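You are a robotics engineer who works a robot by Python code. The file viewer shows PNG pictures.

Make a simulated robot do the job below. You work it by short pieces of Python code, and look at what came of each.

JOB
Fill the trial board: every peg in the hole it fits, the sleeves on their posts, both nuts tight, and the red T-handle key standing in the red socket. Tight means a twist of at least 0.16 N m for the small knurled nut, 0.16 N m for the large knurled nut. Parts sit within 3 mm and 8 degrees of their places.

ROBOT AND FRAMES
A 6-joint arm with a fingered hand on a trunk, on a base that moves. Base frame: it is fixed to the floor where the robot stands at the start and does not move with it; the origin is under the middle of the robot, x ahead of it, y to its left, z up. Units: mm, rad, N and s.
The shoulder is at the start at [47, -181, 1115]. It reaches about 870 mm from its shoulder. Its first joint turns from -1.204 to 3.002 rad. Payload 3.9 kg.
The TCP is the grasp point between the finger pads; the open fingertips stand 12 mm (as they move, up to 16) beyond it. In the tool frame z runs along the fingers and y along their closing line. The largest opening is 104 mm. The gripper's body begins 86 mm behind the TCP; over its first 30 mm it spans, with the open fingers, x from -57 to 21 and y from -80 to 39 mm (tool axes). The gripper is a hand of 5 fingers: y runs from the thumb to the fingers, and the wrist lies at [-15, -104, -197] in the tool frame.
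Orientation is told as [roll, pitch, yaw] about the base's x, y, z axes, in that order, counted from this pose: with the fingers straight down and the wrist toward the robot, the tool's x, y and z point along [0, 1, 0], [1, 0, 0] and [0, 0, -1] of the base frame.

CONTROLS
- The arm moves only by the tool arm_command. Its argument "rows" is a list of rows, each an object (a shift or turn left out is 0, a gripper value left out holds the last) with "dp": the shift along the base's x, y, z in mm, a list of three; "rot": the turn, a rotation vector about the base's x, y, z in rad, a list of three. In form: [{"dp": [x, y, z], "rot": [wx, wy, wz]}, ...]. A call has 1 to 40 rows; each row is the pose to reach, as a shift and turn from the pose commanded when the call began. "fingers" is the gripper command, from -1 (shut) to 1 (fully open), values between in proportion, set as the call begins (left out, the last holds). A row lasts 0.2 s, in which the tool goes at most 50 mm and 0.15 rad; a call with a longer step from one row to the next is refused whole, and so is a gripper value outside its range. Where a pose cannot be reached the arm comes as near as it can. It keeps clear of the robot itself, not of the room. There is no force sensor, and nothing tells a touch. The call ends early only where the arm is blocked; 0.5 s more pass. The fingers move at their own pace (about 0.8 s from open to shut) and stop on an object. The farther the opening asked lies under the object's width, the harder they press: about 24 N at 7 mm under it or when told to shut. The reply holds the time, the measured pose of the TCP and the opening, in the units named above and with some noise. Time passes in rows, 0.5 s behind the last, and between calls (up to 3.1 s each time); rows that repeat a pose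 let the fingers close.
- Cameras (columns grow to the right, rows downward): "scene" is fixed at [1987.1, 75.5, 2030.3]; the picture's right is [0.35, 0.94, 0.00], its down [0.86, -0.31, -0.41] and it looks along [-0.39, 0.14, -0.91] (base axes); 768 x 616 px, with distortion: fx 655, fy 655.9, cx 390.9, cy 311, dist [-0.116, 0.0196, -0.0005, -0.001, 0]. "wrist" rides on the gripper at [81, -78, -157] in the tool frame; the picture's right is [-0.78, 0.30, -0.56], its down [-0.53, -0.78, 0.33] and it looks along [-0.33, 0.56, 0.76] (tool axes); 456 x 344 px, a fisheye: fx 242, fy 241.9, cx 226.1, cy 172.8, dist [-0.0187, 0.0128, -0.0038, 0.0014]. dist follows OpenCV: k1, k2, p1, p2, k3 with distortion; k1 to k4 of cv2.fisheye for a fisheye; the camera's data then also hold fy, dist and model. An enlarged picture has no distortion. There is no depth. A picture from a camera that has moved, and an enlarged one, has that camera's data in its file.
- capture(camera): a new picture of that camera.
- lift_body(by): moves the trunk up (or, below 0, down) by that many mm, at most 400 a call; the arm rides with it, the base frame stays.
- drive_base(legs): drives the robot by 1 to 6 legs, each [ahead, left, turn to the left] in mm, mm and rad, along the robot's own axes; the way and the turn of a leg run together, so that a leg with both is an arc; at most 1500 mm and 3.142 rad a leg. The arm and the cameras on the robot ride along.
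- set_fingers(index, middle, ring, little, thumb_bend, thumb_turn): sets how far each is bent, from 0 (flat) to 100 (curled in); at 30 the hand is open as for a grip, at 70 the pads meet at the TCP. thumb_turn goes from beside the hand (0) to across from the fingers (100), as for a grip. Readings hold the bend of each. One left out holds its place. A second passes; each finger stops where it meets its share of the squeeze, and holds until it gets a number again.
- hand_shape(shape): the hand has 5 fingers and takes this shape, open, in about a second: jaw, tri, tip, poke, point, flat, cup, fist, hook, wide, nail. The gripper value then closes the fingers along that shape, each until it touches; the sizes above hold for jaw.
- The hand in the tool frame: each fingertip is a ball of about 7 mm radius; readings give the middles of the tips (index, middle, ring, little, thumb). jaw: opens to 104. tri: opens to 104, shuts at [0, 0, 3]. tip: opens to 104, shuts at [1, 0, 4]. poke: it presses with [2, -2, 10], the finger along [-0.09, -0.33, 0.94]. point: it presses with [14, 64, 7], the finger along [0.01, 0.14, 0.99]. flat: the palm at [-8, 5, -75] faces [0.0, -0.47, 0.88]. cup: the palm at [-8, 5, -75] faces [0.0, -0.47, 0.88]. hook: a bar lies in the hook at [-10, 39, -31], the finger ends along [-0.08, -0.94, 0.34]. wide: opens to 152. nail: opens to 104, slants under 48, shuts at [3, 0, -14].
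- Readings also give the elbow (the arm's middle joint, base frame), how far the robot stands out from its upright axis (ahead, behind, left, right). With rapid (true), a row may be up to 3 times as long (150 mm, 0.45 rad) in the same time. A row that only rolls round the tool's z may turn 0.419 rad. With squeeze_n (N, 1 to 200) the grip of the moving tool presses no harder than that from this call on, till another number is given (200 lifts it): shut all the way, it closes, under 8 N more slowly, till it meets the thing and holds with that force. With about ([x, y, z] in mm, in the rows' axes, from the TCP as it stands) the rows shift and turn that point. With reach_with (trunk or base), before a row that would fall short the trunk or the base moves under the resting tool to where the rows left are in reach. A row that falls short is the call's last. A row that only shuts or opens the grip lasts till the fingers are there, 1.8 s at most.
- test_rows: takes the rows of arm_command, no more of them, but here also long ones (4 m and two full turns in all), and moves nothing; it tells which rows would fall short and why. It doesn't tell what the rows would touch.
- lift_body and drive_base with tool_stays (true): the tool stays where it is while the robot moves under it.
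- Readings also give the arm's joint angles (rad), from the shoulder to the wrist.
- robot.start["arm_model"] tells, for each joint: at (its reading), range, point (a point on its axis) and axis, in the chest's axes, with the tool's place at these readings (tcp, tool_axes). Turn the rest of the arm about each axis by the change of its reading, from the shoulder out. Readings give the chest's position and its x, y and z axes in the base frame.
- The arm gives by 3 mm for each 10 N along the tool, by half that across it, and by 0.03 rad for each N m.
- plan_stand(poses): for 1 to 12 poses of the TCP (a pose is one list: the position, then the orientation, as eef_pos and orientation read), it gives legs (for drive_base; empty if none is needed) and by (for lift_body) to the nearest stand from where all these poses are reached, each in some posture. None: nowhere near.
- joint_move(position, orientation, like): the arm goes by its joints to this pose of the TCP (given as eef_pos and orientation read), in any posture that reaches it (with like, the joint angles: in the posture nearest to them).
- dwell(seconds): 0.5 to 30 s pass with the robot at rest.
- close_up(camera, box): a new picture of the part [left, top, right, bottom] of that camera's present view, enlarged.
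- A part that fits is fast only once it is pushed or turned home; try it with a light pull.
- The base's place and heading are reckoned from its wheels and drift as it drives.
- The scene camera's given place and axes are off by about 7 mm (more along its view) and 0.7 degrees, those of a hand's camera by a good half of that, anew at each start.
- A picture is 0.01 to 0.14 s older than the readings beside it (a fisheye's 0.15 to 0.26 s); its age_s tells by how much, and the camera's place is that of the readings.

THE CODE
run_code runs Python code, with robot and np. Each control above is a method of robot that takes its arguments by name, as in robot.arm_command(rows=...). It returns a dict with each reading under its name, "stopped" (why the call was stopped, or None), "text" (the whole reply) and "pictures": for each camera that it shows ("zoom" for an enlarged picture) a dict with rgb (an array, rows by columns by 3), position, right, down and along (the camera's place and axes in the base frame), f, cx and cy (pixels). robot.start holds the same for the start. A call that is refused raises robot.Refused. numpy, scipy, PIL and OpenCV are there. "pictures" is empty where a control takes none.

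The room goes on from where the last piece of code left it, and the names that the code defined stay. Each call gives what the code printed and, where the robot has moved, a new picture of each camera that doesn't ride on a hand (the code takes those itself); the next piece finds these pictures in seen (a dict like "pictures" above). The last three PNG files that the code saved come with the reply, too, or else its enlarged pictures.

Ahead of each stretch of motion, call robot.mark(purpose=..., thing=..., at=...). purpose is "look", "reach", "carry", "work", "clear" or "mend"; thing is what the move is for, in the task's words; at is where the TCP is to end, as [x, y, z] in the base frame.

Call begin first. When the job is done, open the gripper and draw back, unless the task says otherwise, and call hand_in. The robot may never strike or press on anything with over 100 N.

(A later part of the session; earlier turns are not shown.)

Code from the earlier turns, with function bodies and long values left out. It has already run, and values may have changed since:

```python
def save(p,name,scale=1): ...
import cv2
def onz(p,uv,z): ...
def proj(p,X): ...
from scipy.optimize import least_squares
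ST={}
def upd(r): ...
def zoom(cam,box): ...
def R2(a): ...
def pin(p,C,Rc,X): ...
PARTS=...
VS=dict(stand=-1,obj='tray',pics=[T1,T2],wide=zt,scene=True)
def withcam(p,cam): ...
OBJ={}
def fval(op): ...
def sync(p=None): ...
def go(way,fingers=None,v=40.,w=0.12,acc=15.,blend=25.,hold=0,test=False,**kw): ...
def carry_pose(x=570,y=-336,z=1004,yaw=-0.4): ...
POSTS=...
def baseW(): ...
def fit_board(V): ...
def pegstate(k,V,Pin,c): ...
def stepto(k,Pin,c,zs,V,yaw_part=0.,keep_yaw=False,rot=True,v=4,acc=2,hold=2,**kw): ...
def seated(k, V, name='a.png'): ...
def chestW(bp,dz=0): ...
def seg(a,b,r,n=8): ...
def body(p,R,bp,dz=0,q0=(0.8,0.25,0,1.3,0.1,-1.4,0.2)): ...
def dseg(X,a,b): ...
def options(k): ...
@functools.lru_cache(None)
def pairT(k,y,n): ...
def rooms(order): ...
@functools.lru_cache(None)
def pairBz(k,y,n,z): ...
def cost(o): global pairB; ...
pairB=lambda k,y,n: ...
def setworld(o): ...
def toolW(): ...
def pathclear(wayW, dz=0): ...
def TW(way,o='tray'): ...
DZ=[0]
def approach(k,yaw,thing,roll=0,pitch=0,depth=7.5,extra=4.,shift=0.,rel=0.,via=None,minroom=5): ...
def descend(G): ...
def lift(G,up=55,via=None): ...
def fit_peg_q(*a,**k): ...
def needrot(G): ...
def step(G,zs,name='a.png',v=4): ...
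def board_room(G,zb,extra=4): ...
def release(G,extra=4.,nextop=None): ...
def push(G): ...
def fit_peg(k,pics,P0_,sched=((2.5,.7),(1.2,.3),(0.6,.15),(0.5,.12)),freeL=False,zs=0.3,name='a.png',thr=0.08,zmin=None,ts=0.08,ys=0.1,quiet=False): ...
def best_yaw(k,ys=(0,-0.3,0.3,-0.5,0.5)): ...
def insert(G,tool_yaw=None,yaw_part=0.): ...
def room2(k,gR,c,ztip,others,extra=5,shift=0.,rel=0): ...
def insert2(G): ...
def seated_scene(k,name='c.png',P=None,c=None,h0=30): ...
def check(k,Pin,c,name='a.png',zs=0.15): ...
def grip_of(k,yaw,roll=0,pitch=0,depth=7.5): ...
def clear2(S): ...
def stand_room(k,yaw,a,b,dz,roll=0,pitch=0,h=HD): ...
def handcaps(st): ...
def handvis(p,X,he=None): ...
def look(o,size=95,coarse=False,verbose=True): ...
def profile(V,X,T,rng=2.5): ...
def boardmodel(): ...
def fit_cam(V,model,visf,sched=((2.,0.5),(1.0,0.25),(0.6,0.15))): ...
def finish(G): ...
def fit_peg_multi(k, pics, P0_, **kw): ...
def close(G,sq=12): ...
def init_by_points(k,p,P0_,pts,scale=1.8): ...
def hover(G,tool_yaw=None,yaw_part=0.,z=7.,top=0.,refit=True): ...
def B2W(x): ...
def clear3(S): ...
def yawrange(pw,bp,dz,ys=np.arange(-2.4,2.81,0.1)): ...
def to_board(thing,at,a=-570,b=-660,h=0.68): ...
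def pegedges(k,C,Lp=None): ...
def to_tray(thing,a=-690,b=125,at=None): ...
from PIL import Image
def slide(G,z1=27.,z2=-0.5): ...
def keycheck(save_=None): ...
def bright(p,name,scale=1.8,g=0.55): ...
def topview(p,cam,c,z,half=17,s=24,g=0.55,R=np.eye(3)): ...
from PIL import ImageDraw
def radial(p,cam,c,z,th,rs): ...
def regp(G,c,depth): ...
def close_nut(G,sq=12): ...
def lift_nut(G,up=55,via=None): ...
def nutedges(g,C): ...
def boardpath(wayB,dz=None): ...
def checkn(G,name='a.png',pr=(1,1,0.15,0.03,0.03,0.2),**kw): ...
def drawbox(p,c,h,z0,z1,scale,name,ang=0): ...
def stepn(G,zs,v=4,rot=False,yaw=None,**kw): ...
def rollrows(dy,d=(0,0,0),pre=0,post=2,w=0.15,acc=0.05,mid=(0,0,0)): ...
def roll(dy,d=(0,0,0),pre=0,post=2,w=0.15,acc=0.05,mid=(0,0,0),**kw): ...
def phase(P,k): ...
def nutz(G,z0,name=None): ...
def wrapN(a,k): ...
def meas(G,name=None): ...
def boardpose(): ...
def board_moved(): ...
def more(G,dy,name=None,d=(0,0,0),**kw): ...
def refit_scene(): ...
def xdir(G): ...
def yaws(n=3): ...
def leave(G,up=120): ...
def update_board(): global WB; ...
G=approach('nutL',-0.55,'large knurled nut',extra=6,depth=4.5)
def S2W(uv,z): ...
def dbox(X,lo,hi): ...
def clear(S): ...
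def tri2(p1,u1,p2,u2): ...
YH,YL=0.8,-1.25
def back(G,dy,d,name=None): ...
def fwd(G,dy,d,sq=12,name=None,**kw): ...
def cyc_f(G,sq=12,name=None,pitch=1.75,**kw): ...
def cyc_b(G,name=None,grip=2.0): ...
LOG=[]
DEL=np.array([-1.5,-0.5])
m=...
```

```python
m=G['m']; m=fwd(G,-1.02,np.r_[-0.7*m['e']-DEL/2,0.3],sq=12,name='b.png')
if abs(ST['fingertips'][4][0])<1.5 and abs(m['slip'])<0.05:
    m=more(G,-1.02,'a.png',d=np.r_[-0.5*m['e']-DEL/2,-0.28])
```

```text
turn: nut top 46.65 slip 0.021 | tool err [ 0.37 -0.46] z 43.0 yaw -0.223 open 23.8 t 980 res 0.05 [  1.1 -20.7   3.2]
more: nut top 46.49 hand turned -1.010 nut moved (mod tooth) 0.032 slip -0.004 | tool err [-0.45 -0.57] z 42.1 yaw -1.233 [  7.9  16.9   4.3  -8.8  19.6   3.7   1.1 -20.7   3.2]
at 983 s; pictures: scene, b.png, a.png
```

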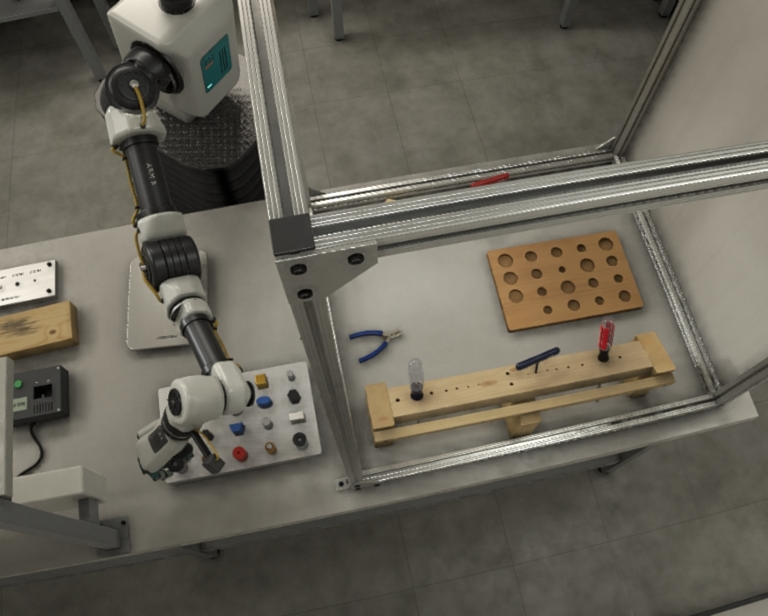

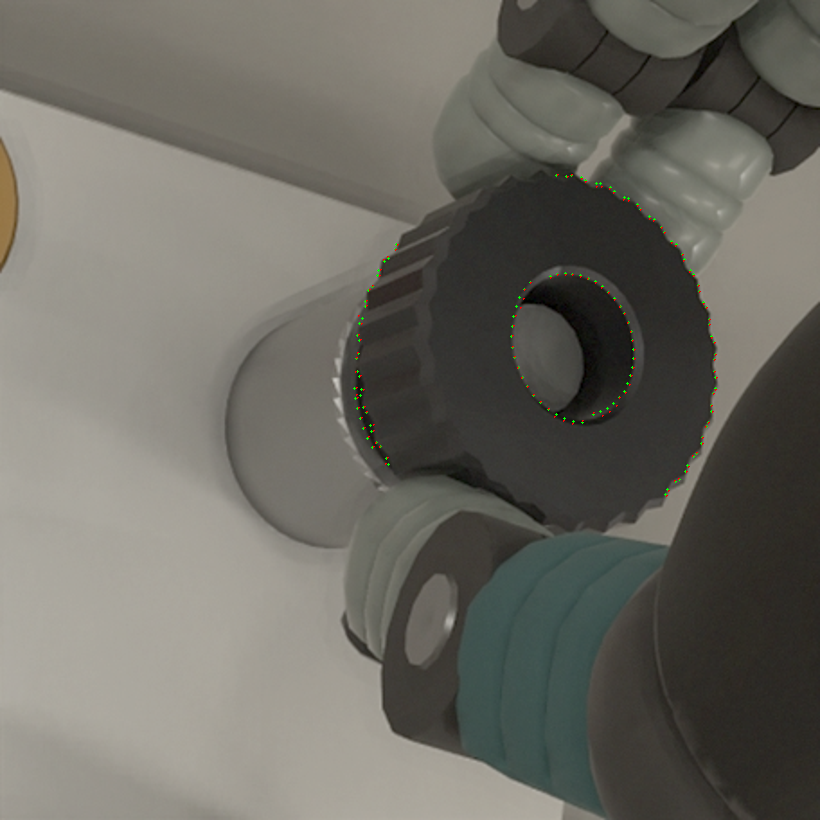

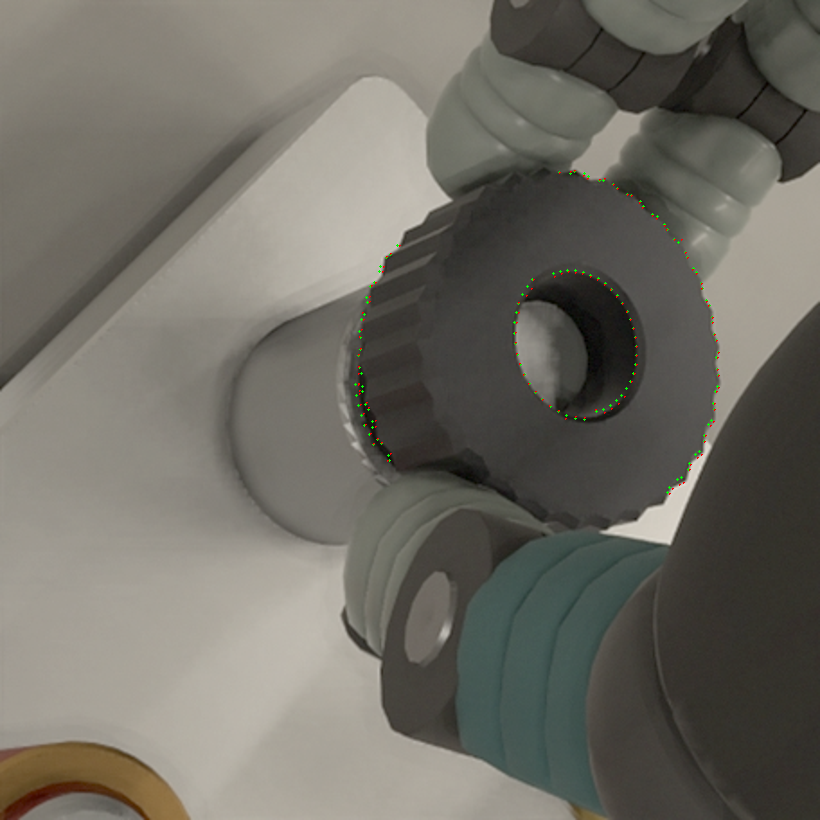

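```python
m=back(G,YH-m['yaw'],np.r_[np.clip(-0.6*m['e'],-1,1)+DEL,0.2],name='b.png'); print(m['z'])
m=fwd(G,-0.47,np.r_[-0.8*m['e']-DEL/4,0.],sq=24,name='a.png',w=0.12)
for i in range(3):
    if abs(m['slip'])>0.045 or ST['fingertips'][4][1]>-16: break
    m=more(G,-0.26,'a.png',d=np.r_[-0.5*m['e'],0],w=0.1)
```

```text
back: nut top 45.74 moved -0.004 | tool err [0.66 0.78] z 42.6 yaw 0.788 tilt [0.003, -0.002] open 39.3 res 0.05
45.73546772773954
turn: nut top 45.96 slip 0.066 | tool err [0.14 0.48] z 42.6 yaw 0.318 open 22.2 t 990 res 0.06 [  1.  -20.9   3.5]
at 990 s; pictures: scene, b.png, a.png
```

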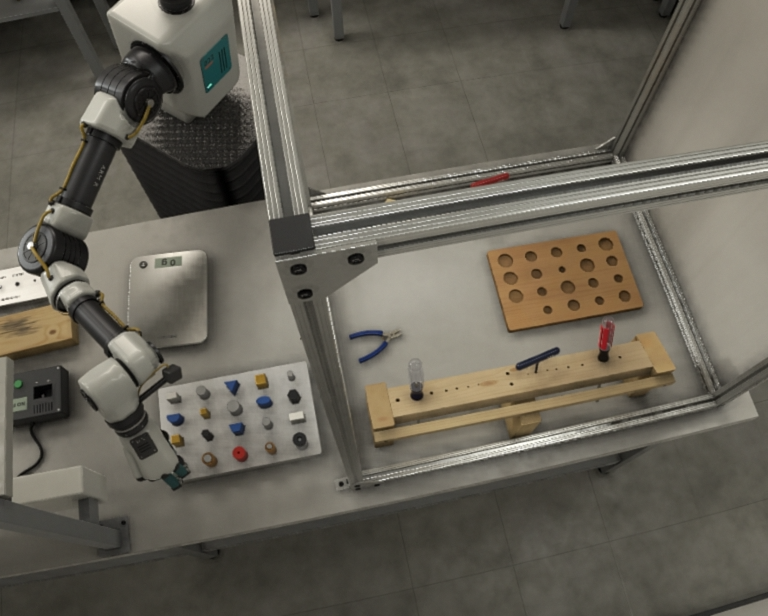

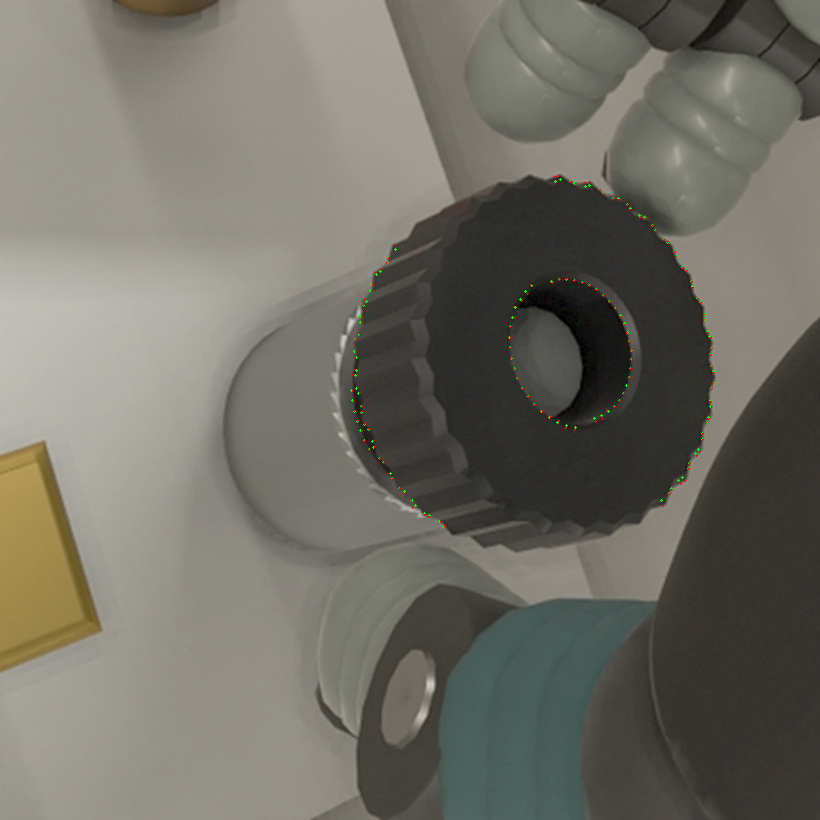

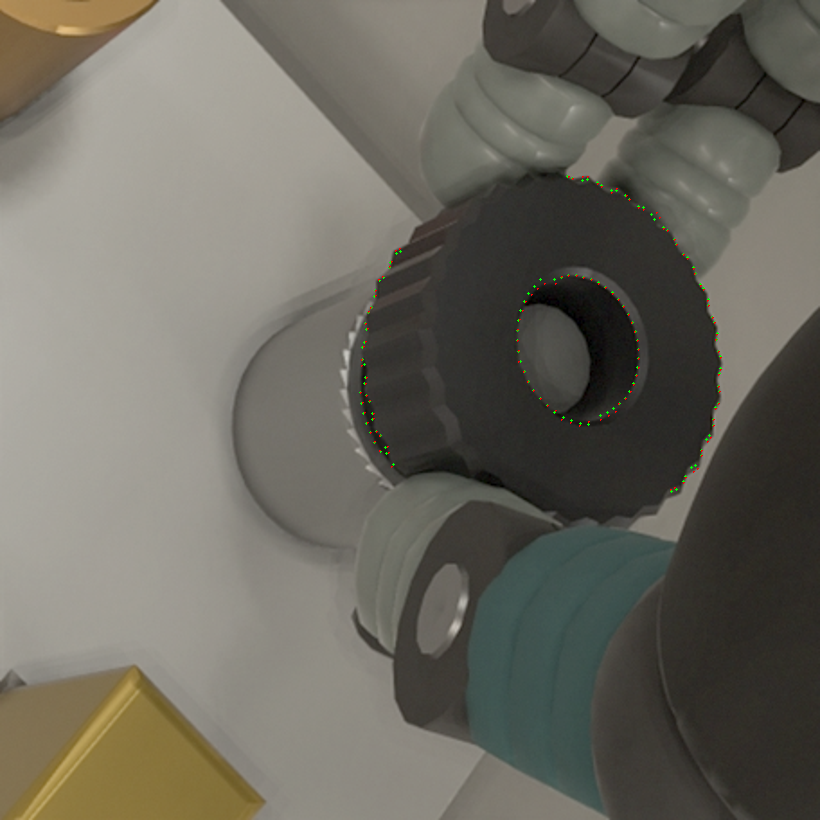

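```python
EAX=np.array([0.3,-0.2,0.]); G['m']=m=meas(G); HIST=[]
def tighten(G,n,step=0.16):
    for i in range(n):
        l=G['m']; m=more(G,-step,'a.png',d=np.r_[np.clip(-0.6*l['e'],-0.7,0.7),0],w=0.08)
        mv=wrapN(m['ph']-l['ph']+step/2,G['k'])-step/2; fr=mv/(m['yaw']-l['yaw']); HIST.append(fr); print('   follows %.2f'%fr)
        th=ST['fingertips'][4]
        if fr<0.45 or abs(th[0])>3.5 or th[1]>-17.5 or np.linalg.norm(m['e'])>2 or m['yaw']<YL+step: break
tighten(G,5)
```

```text
more: nut top 45.87 hand turned -0.151 nut moved (mod tooth) 0.047 slip -0.012 | tool err [-0.55  0.57] z 42.7 yaw 0.167 [  9.2  16.9   4.4  -9.3  19.6   3.    1.2 -19.8   2.6]
   follows 1.08
more: nut top 46.00 hand turned -0.158 nut moved (mod tooth) 0.103 slip 0.051 | tool err [-0.69  0.84] z 42.6 yaw 0.010 [  9.2  16.9   4.4  -9.7  18.7   4.    0.1 -19.7   2.5]
   follows 0.68
more: nut top 46.08 hand turned -0.157 nut moved (mod tooth) 0.079 slip 0.027 | tool err [-0.25  0.93] z 42.7 yaw -0.148 [ 10.5  17.6   4.4  -8.8  19.2   3.5  -1.3 -19.7   3.1]
   follows 0.83
more: nut top 46.17 hand turned -0.159 nut moved (mod tooth) 0.093 slip 0.043 | tool err [-0.3   1.15] z 42.8 yaw -0.307 [  8.6  17.2   3.7  -8.8  19.2   3.5   0.3 -19.9   3.5]
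   follows 0.73
more: nut top 46.21 hand turned -0.162 nut moved (mod tooth) -0.074 slip 0.088 | tool err [-0.12 -0.23] z 42.9 yaw -0.469 [  8.6  17.2   3.7  -9.1  17.6   3.3  -1.  -20.9   2.3]
   follows 0.45
at 996 s; pictures: scene, a.png
```

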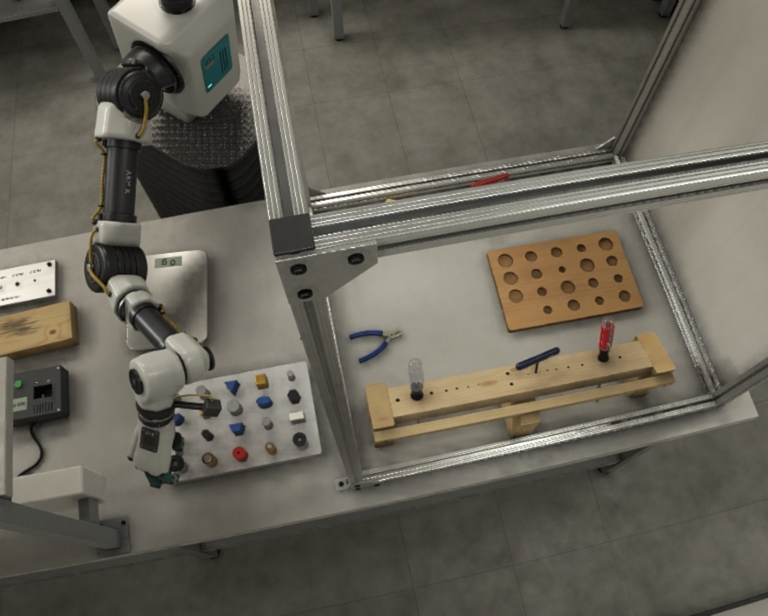

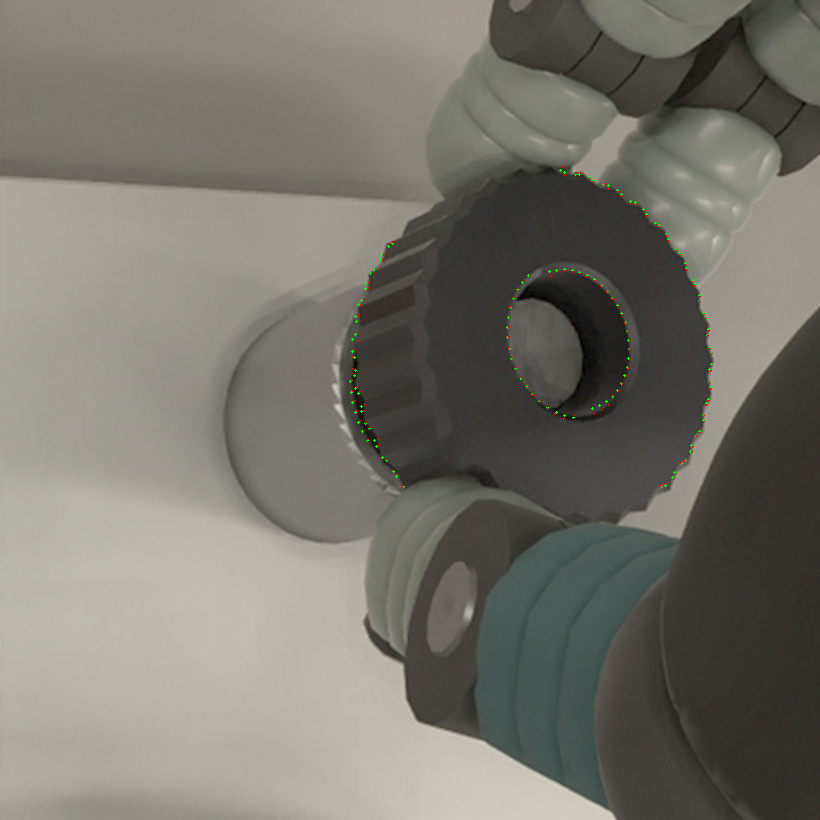

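```python
tighten(G,1,step=0.13)
if HIST[-1]>0.25 and abs(ST['fingertips'][4][0])<3.5 and np.linalg.norm(G['m']['e'])<1.5: tighten(G,1,step=0.13)
```

```text
more: nut top 46.40 hand turned -0.124 nut moved (mod tooth) 0.001 slip -0.085 | tool err [-0.43 -1.51] z 43.0 yaw -0.593 [  8.6  17.2   3.7  -9.7  17.3   1.9  -1.5 -21.6   2.9]
   follows -0.01
at 997 s; pictures: scene, a.png
```

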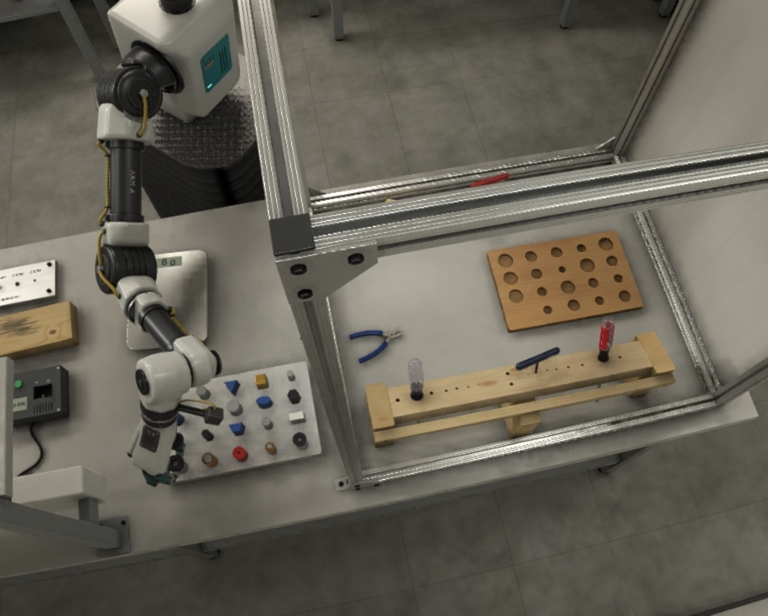

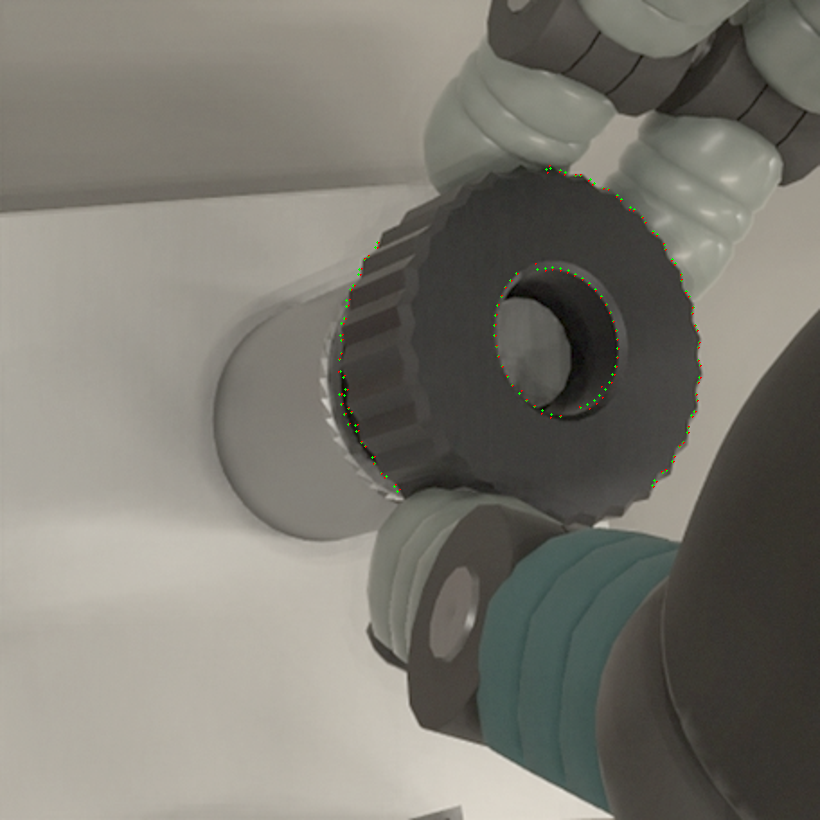

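```python
Y1=yaws(2); print(Y1.round(4).tolist())
robot.mark(purpose='clear',thing=G['thing'],at=[float(a) for a in carry_pose()[0]])
r=upd(robot.arm_command(rows=[dict(dp=[0.,0.,0.],rot=[0.,0.,0.])]*2,fingers=fval(G['op']+10)))
Y2=yaws(2); print(Y2.round(4).tolist()); print('spring back',(Y2.mean(0)-Y1.mean(0)).round(4).tolist())
l=G['m']; m=G['m']=meas(G,'a.png'); print(m,wrapN(m['ph']-l['ph'],'nutL'))
```

```text
[[0.0013, 0.0069, -0.5933, 70.2628, -117.8982, 42.7101], [0.0012, 0.0055, -0.5934, 70.2144, -117.8704, 42.8098]]
[[0.0043, 0.0011, -0.6094, 70.5059, -119.1416, 43.2219], [0.0053, 0.0, -0.6091, 70.4394, -119.1402, 43.3026]]
spring back [0.0036, -0.0056, -0.0159, 0.234, -1.2566, 0.5023]
{'z': np.float64(46.30246915518077), 'ph': np.float64(0.01785913514962706), 'e': array([-0.01, -2.78]), 'tz': np.float64(43.274818397115666), 'yaw': np.float64(-0.6090769737352705), 'dxy': array([-0.26, -0.09]), 'tilt': array([0.01, 0.  ])} 0.009030033159638517
at 998 s; pictures: scene, a.png
```

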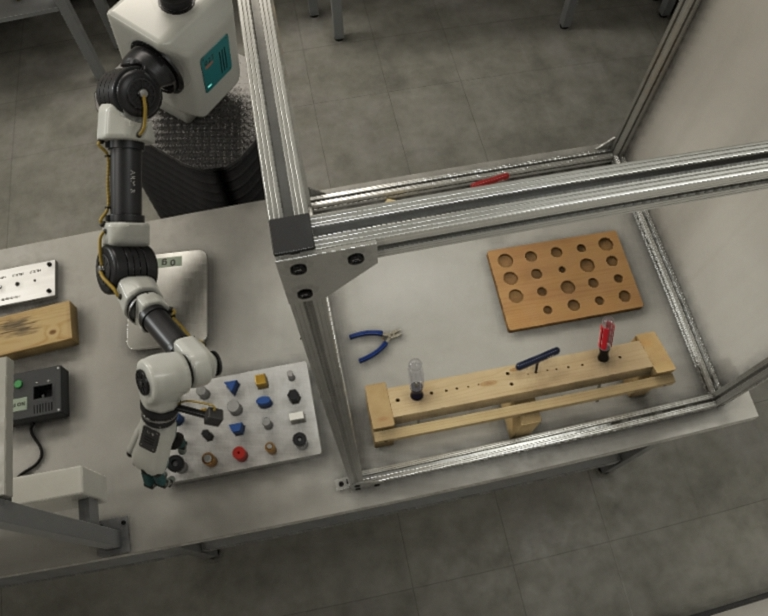

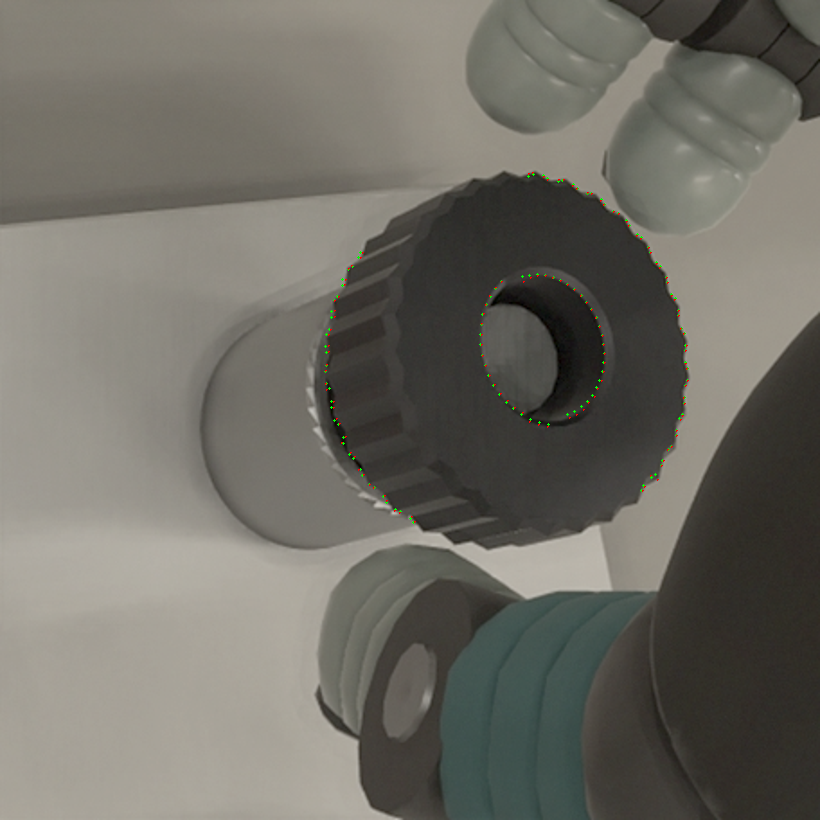

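```python
POSTS['nutL']['on']=(31,46.5)
V=G['V']; w=withcam(V['plain'],V['cam']); u=proj(w,np.r_[POSTS['key']['c'],30]); print(u,V['cam'][0])
ZK=zoom('wrist',[u[0]-25,u[1]-25,u[0]+25,u[1]+25]); ZKcam=V['cam']
im=Image.fromarray(topview(ZK,V['cam'],POSTS['key']['c'],30.,half=6,s=70,g=0.5)); d=ImageDraw.Draw(im); m_=im.width/2
for r in (1,2,3):
    for t in np.arange(0,2*np.pi,0.15): d.ellipse((m_+70*r*np.cos(t)-1,m_+70*r*np.sin(t)-1,m_+70*r*np.cos(t)+1,m_+70*r*np.sin(t)+1),fill=(0,255,0))
im.save('a.png'); bright(ZK,'b.png',1.8)
p=zoom('scene',[430,140,550,236]); save(p,'c.png',1.2)
```

```text
[ 65.37 236.01] [ 53.94  -9.37 202.98]
at 998 s; pictures: a.png, b.png, c.png
```

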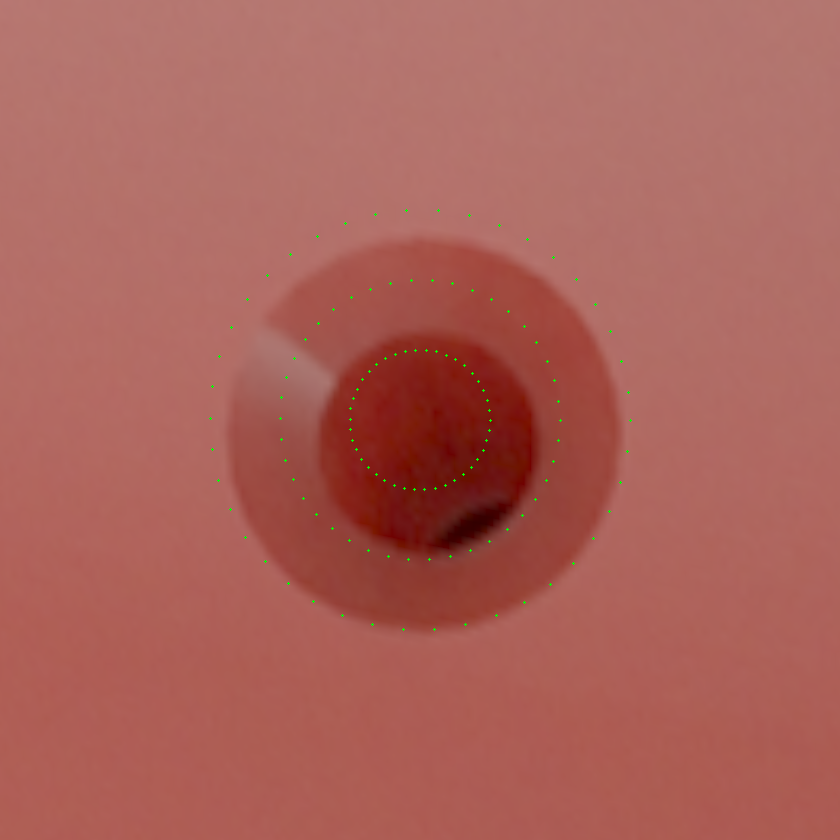

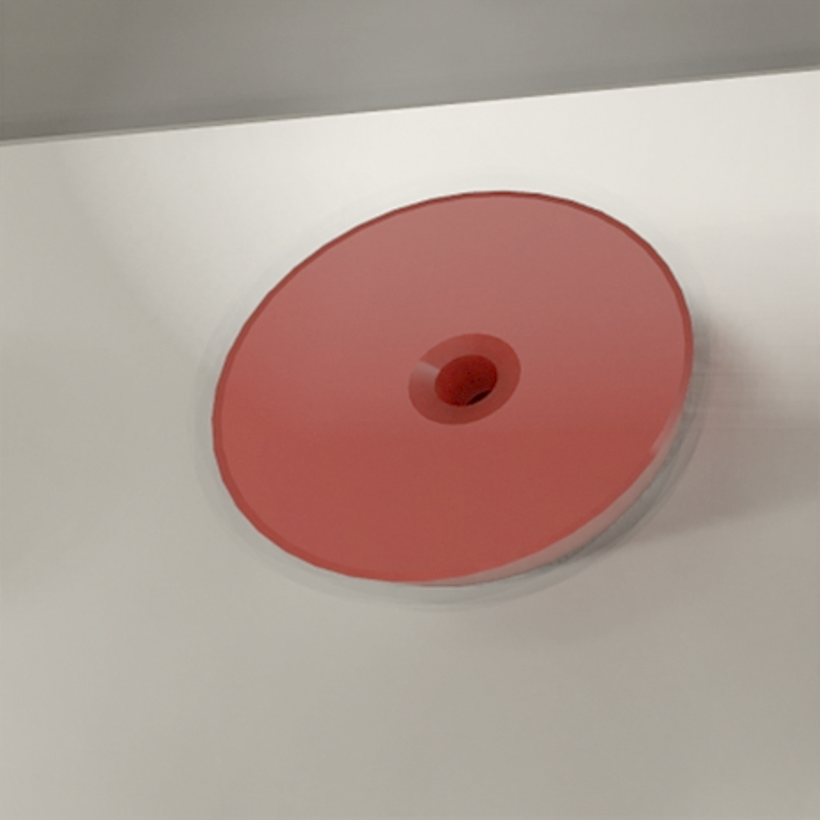

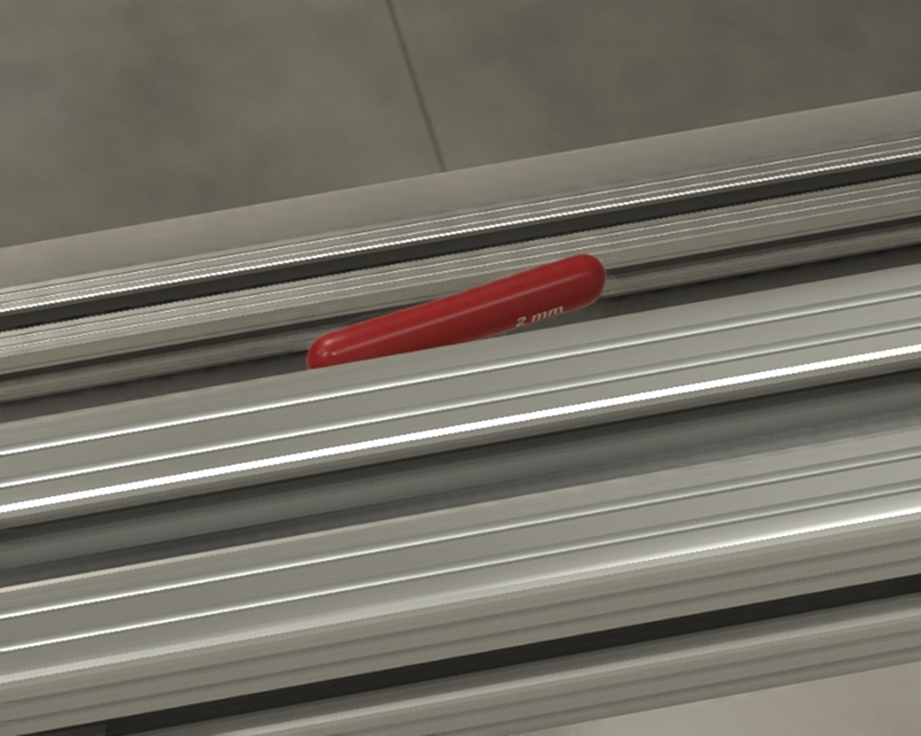

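```python
KEYC=np.array([70.27,-0.07]); CZ=1054
def leave(G,up=120,z=1004):
    k=G['k']; ST['held']=None; PARTS[k]['where']='board'
    r=upd(robot.lift_body(by=up)); DZ[0]+=up; print(r['stopped'],ST['trunk travel left (down, up)']); sync()
    cp,cR=carry_pose(z=z); tB,RB=OBJ['board']; cl=boardpath([(RB.T@(cp-tB),RB.T@cR)]); txt=go([(cp,cR)],test=True)['text']; print(cl,txt[:80]); assert cl[0][0]>15 and txt.startswith('every')
    go([(cp,cR)],v=38,acc=7,hold=2)
leave(G,90,CZ); print(ST['joint angles'])
update_board(); V=look('board'); setworld('board'); print(baseW())
p=zoom('scene',[150,350,330,495]); save(p,'a.png',1.3)
```

```text
None [-305.0, 152.0]
((116.0, 'posts'), np.False_) every row is in reach
fingertips at the last pose, as now bent (base frame): [[1
[0.906, 0.208, 0.0, 1.73, -0.04, -1.958, 0.262]
n 579 res 0.05 shift [-0.1 -0.  -0.3] turn [-0.001, 0.0017, 0.0003] nutS post moved [-0.1 -0.  -0.5]
[ 182.19 -717.61    9.  ]
board n 292 res 0.18 tool [-110.15  178.44  251.52] [-0.004, 0.002, 0.414] | obj [1599.36  143.74  804.94] [0.0009, -0.0001, -0.042]
[-565.65 -732.18    0.83]
at 1004 s; pictures: scene, a.png
```

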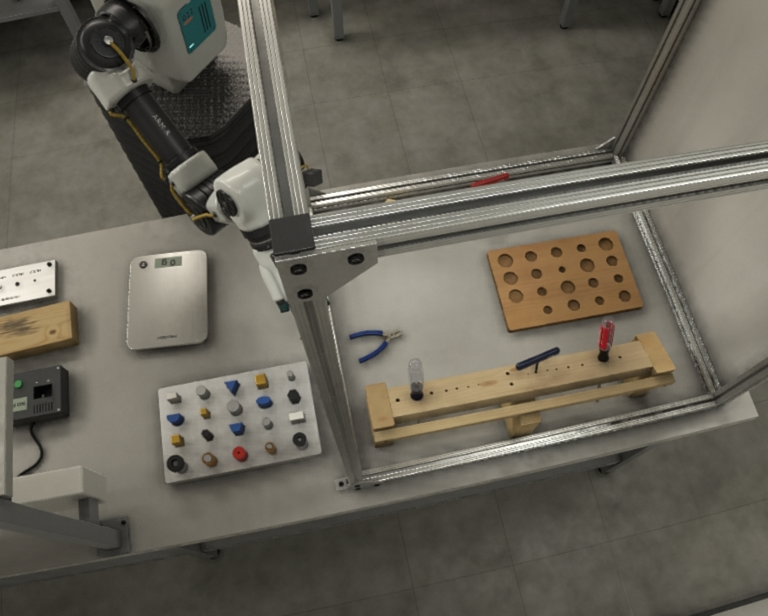

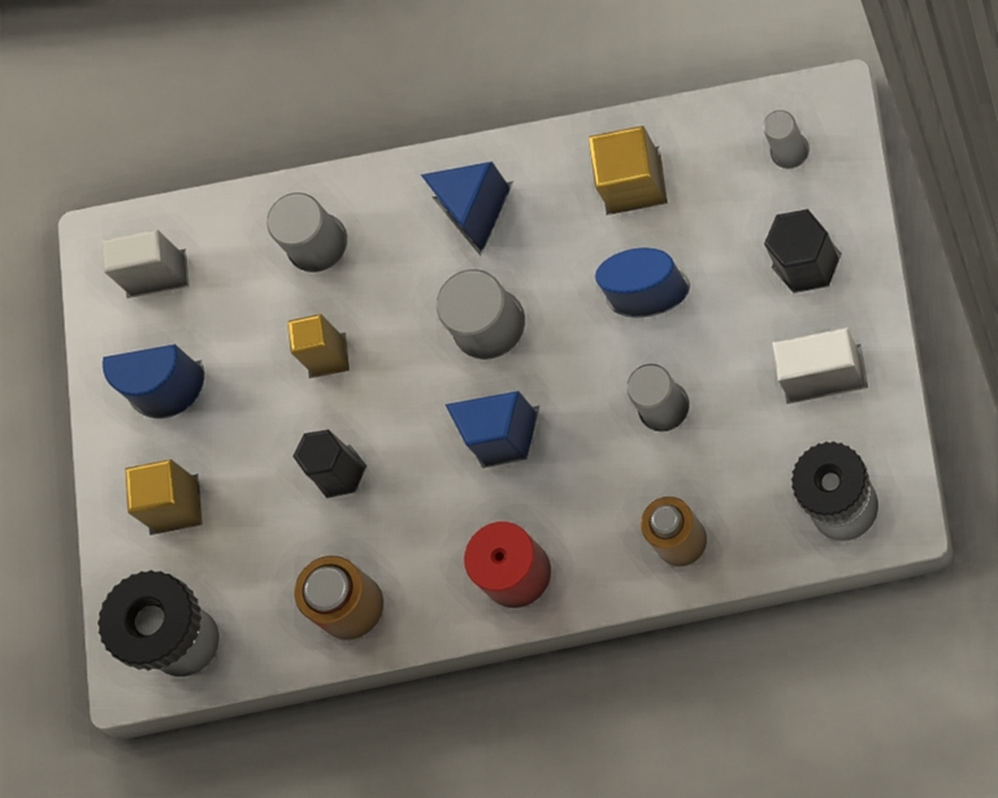

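```python
PARTS['nutS']['pr']=10.75; PARTS['nutL']['pr']=0.
V=to_tray('red T-handle key',a=-905,b=-70,at=np.array([-173,-141,153.])); KV1=V; save(V['plain'],'a.png',2)
w=withcam(V['plain'],V['cam']); u=proj(w,np.array([-173,-141,150.])); u2=proj(w,np.array([-171,-140,10.])); print(u,u2)
K1a=zoom('wrist',[u[0]-48,u[1]-48,u[0]+48,u[1]+48]); K1b=zoom('wrist',[u2[0]-38,u2[1]-38,u2[0]+38,u2[1]+38]); bright(K1a,'b.png',1.8,0.7); bright(K1b,'c.png',1.8,0.6)
```

```text
coarse tray score 0.226 [-0.01 -8.67 -4.  ]
tray n 1060 res 0.25 tool [-241.85 -154.73  261.1 ] [-0.002, 0.002, 0.012] | obj [1452.05  868.5   794.45] [0.0004, -0.0011, -0.0634]
base [-898.25  -71.      0.41]
[183.87 181.92] [151.98 203.72]
at 1013 s; pictures: scene, a.png, b.png, c.png
```

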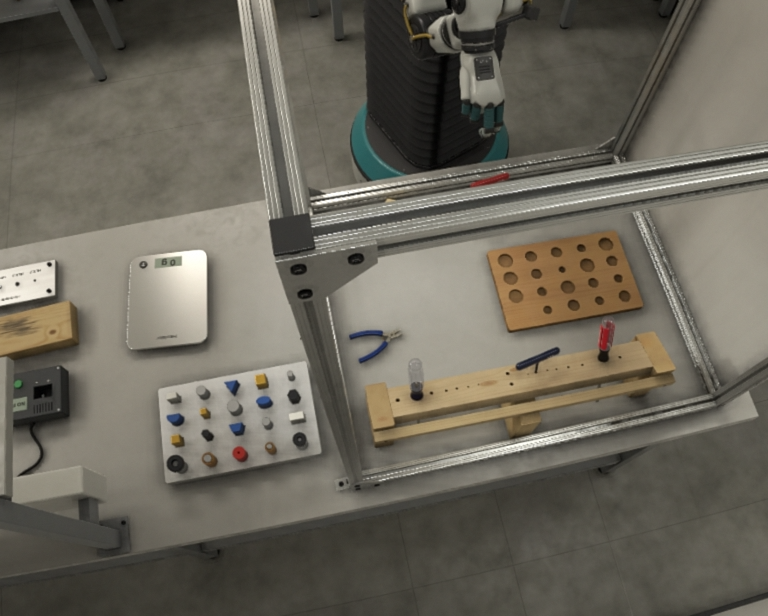

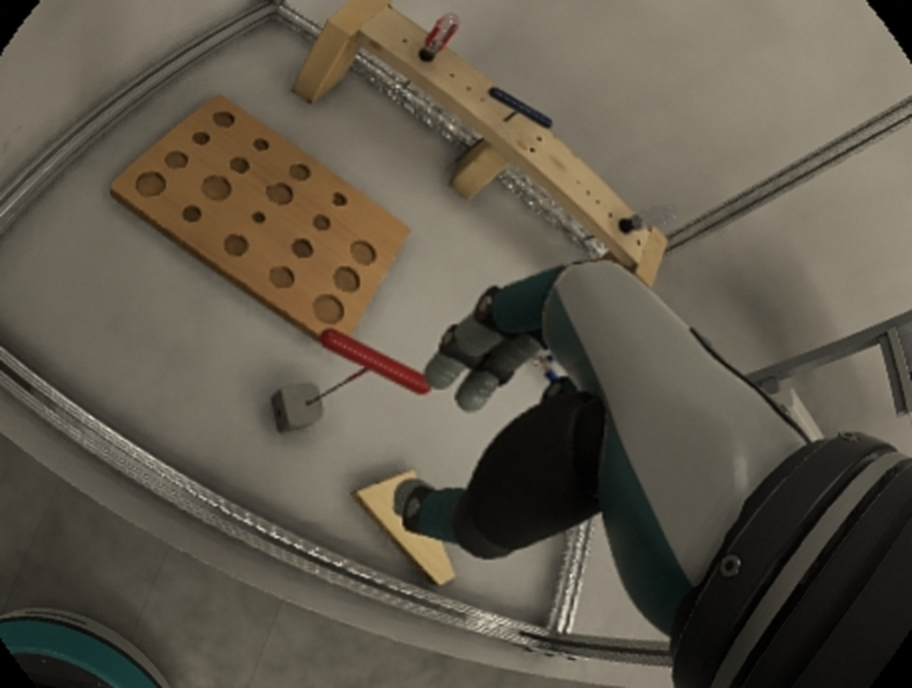

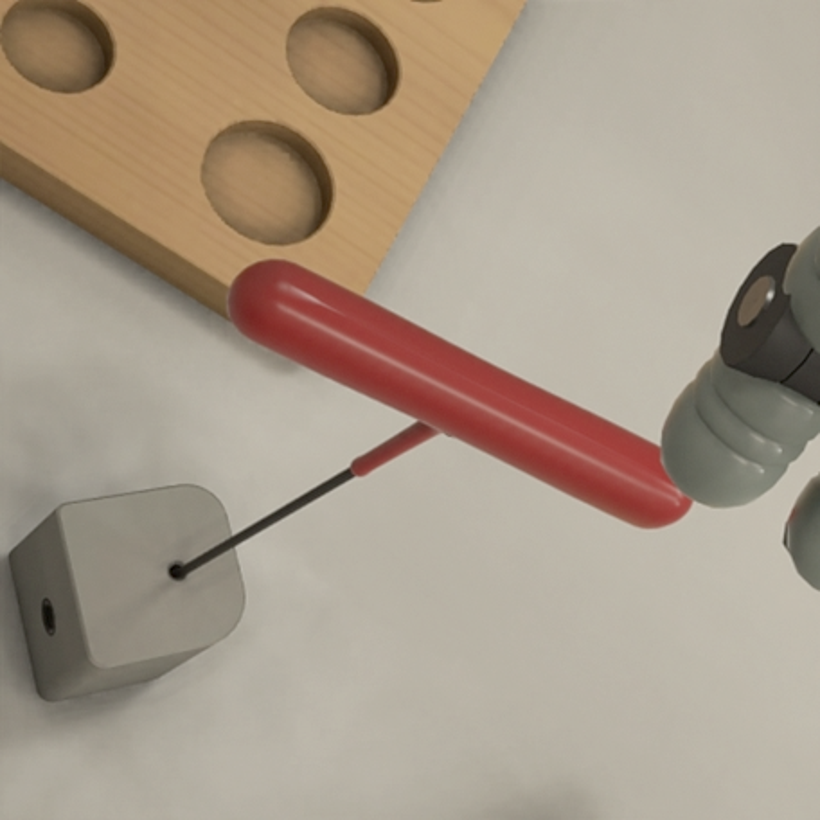

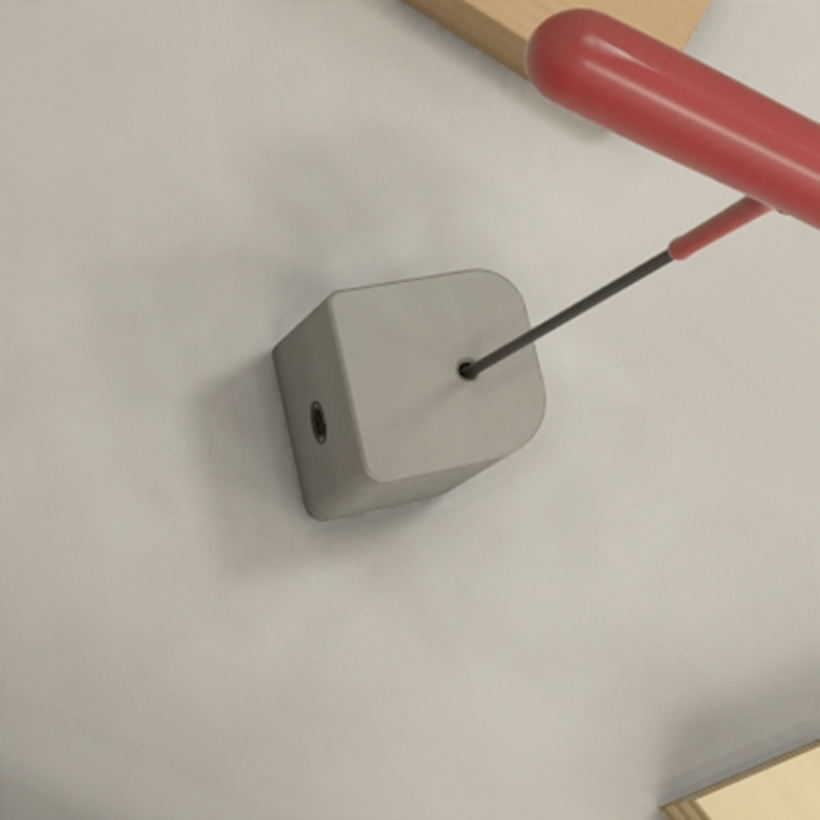

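```python
def redness(p):
    f=cv2.GaussianBlur(p['rgb'].astype(np.float32),(0,0),0.7); return (f[...,0]-f[...,1])/(f[...,0]+f[...,1]+8)
def red_contour(p,thr=None):
    r=redness(p); thr=0.27 if thr is None else thr; m=(r>thr).astype(np.uint8); m=cv2.morphologyEx(m,cv2.MORPH_CLOSE,np.ones((5,5),np.uint8))
    cs,_=cv2.findContours(m,cv2.RETR_EXTERNAL,cv2.CHAIN_APPROX_NONE); cs=[c_[:,0] for c_ in cs if len(c_)>60]; return np.concatenate(cs).astype(float)
def prays(p,cam,uv):
    x=np.c_[(uv-[p['cx'],p['cy']])/p['f'],np.ones(len(uv))]; d=x@cam[1]; return cam[0],d/np.linalg.norm(d,axis=1)[:,None]
def ray_seg(C,D,A,B_):
    u=B_-A; L=np.linalg.norm(u); u=u/L; w0=A-C; b=D@u; s=np.clip((b*(D@w0)-w0@u)/(1-b*b),0,L); P=w0+s[:,None]*u
    return np.linalg.norm(P-(P*D).sum(1)[:,None]*D,axis=1),s/L
SK=zoom('scene',[455,155,525,211])
obs=[(K1a,KV1['cam']),(SK,VS['cam'])]; RAYS=[prays(p,cam,red_contour(p)[::3]) for p,cam in obs]
def hseg(x): u=np.array([-np.sin(x[3])*np.cos(x[4]),np.cos(x[3])*np.cos(x[4]),np.sin(x[4])]); return x[:3]-x[5]*u,x[:3]+x[5]*u
def fh(x,R_=None): return np.concatenate([ray_seg(C,D,*hseg(x))[0]-x[6] for C,D in (RAYS if R_ is None else R_)])
x=np.array([-173,-141,150,0.145,0,38,7.5])
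for sc in (3,1,0.3): x=least_squares(fh,x,loss='cauchy',f_scale=sc).x
KH=x; print(x.round(3).tolist(),[np.median(np.abs(fh(x,[r_]))).round(2) for r_ in RAYS])
def drawcaps(p,cam,A,B_,r,scale,name,extra=None):
    h,w_=p['rgb'].shape[:2]; uv=np.stack(np.meshgrid(np.arange(0,w_,1/scale),np.arange(0,h,1/scale)),-1); sh=uv.shape[:2]; C,D=prays(p,cam,(uv.reshape(-1,2)+0.5/scale-0.5)); m=(ray_seg(C,D,A,B_)[0]<r).reshape(sh).astype(np.uint8)
    im=np.array(bright(p,None,scale,0.7).resize(sh[::-1])); e=cv2.morphologyEx(m,cv2.MORPH_GRADIENT,np.ones((2,2),np.uint8))>0; im[e]=(0,255,0); im=Image.fromarray(im)
    if extra is not None:
        d=ImageDraw.Draw(im)
        for u,v in (pin(p,cam[0],cam[1],extra)+0.5)*scale-0.5: d.ellipse([u-1,v-1,u+1,v+1],fill=(255,255,0))
    im.save(name)
hole=onz(withcam(K1b,KV1['cam']),(np.array([465,369.])+0.5)/1.8-0.5,24); print('hole',hole)
line=hole+np.linspace(0,1,20)[:,None]*(x[:3]-hole)
drawcaps(K1a,KV1['cam'],*hseg(x),x[6],1.8,'a.png',line); drawcaps(SK,VS['cam'],*hseg(x),x[6],2,'b.png')
```

```text
[-170.528, -145.607, 153.731, 0.145, 0.04, 35.607, 6.329] [np.float64(0.13), np.float64(0.19)]
hole [-171.23 -139.15   24.  ]
at 1013 s; pictures: a.png, b.png
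```

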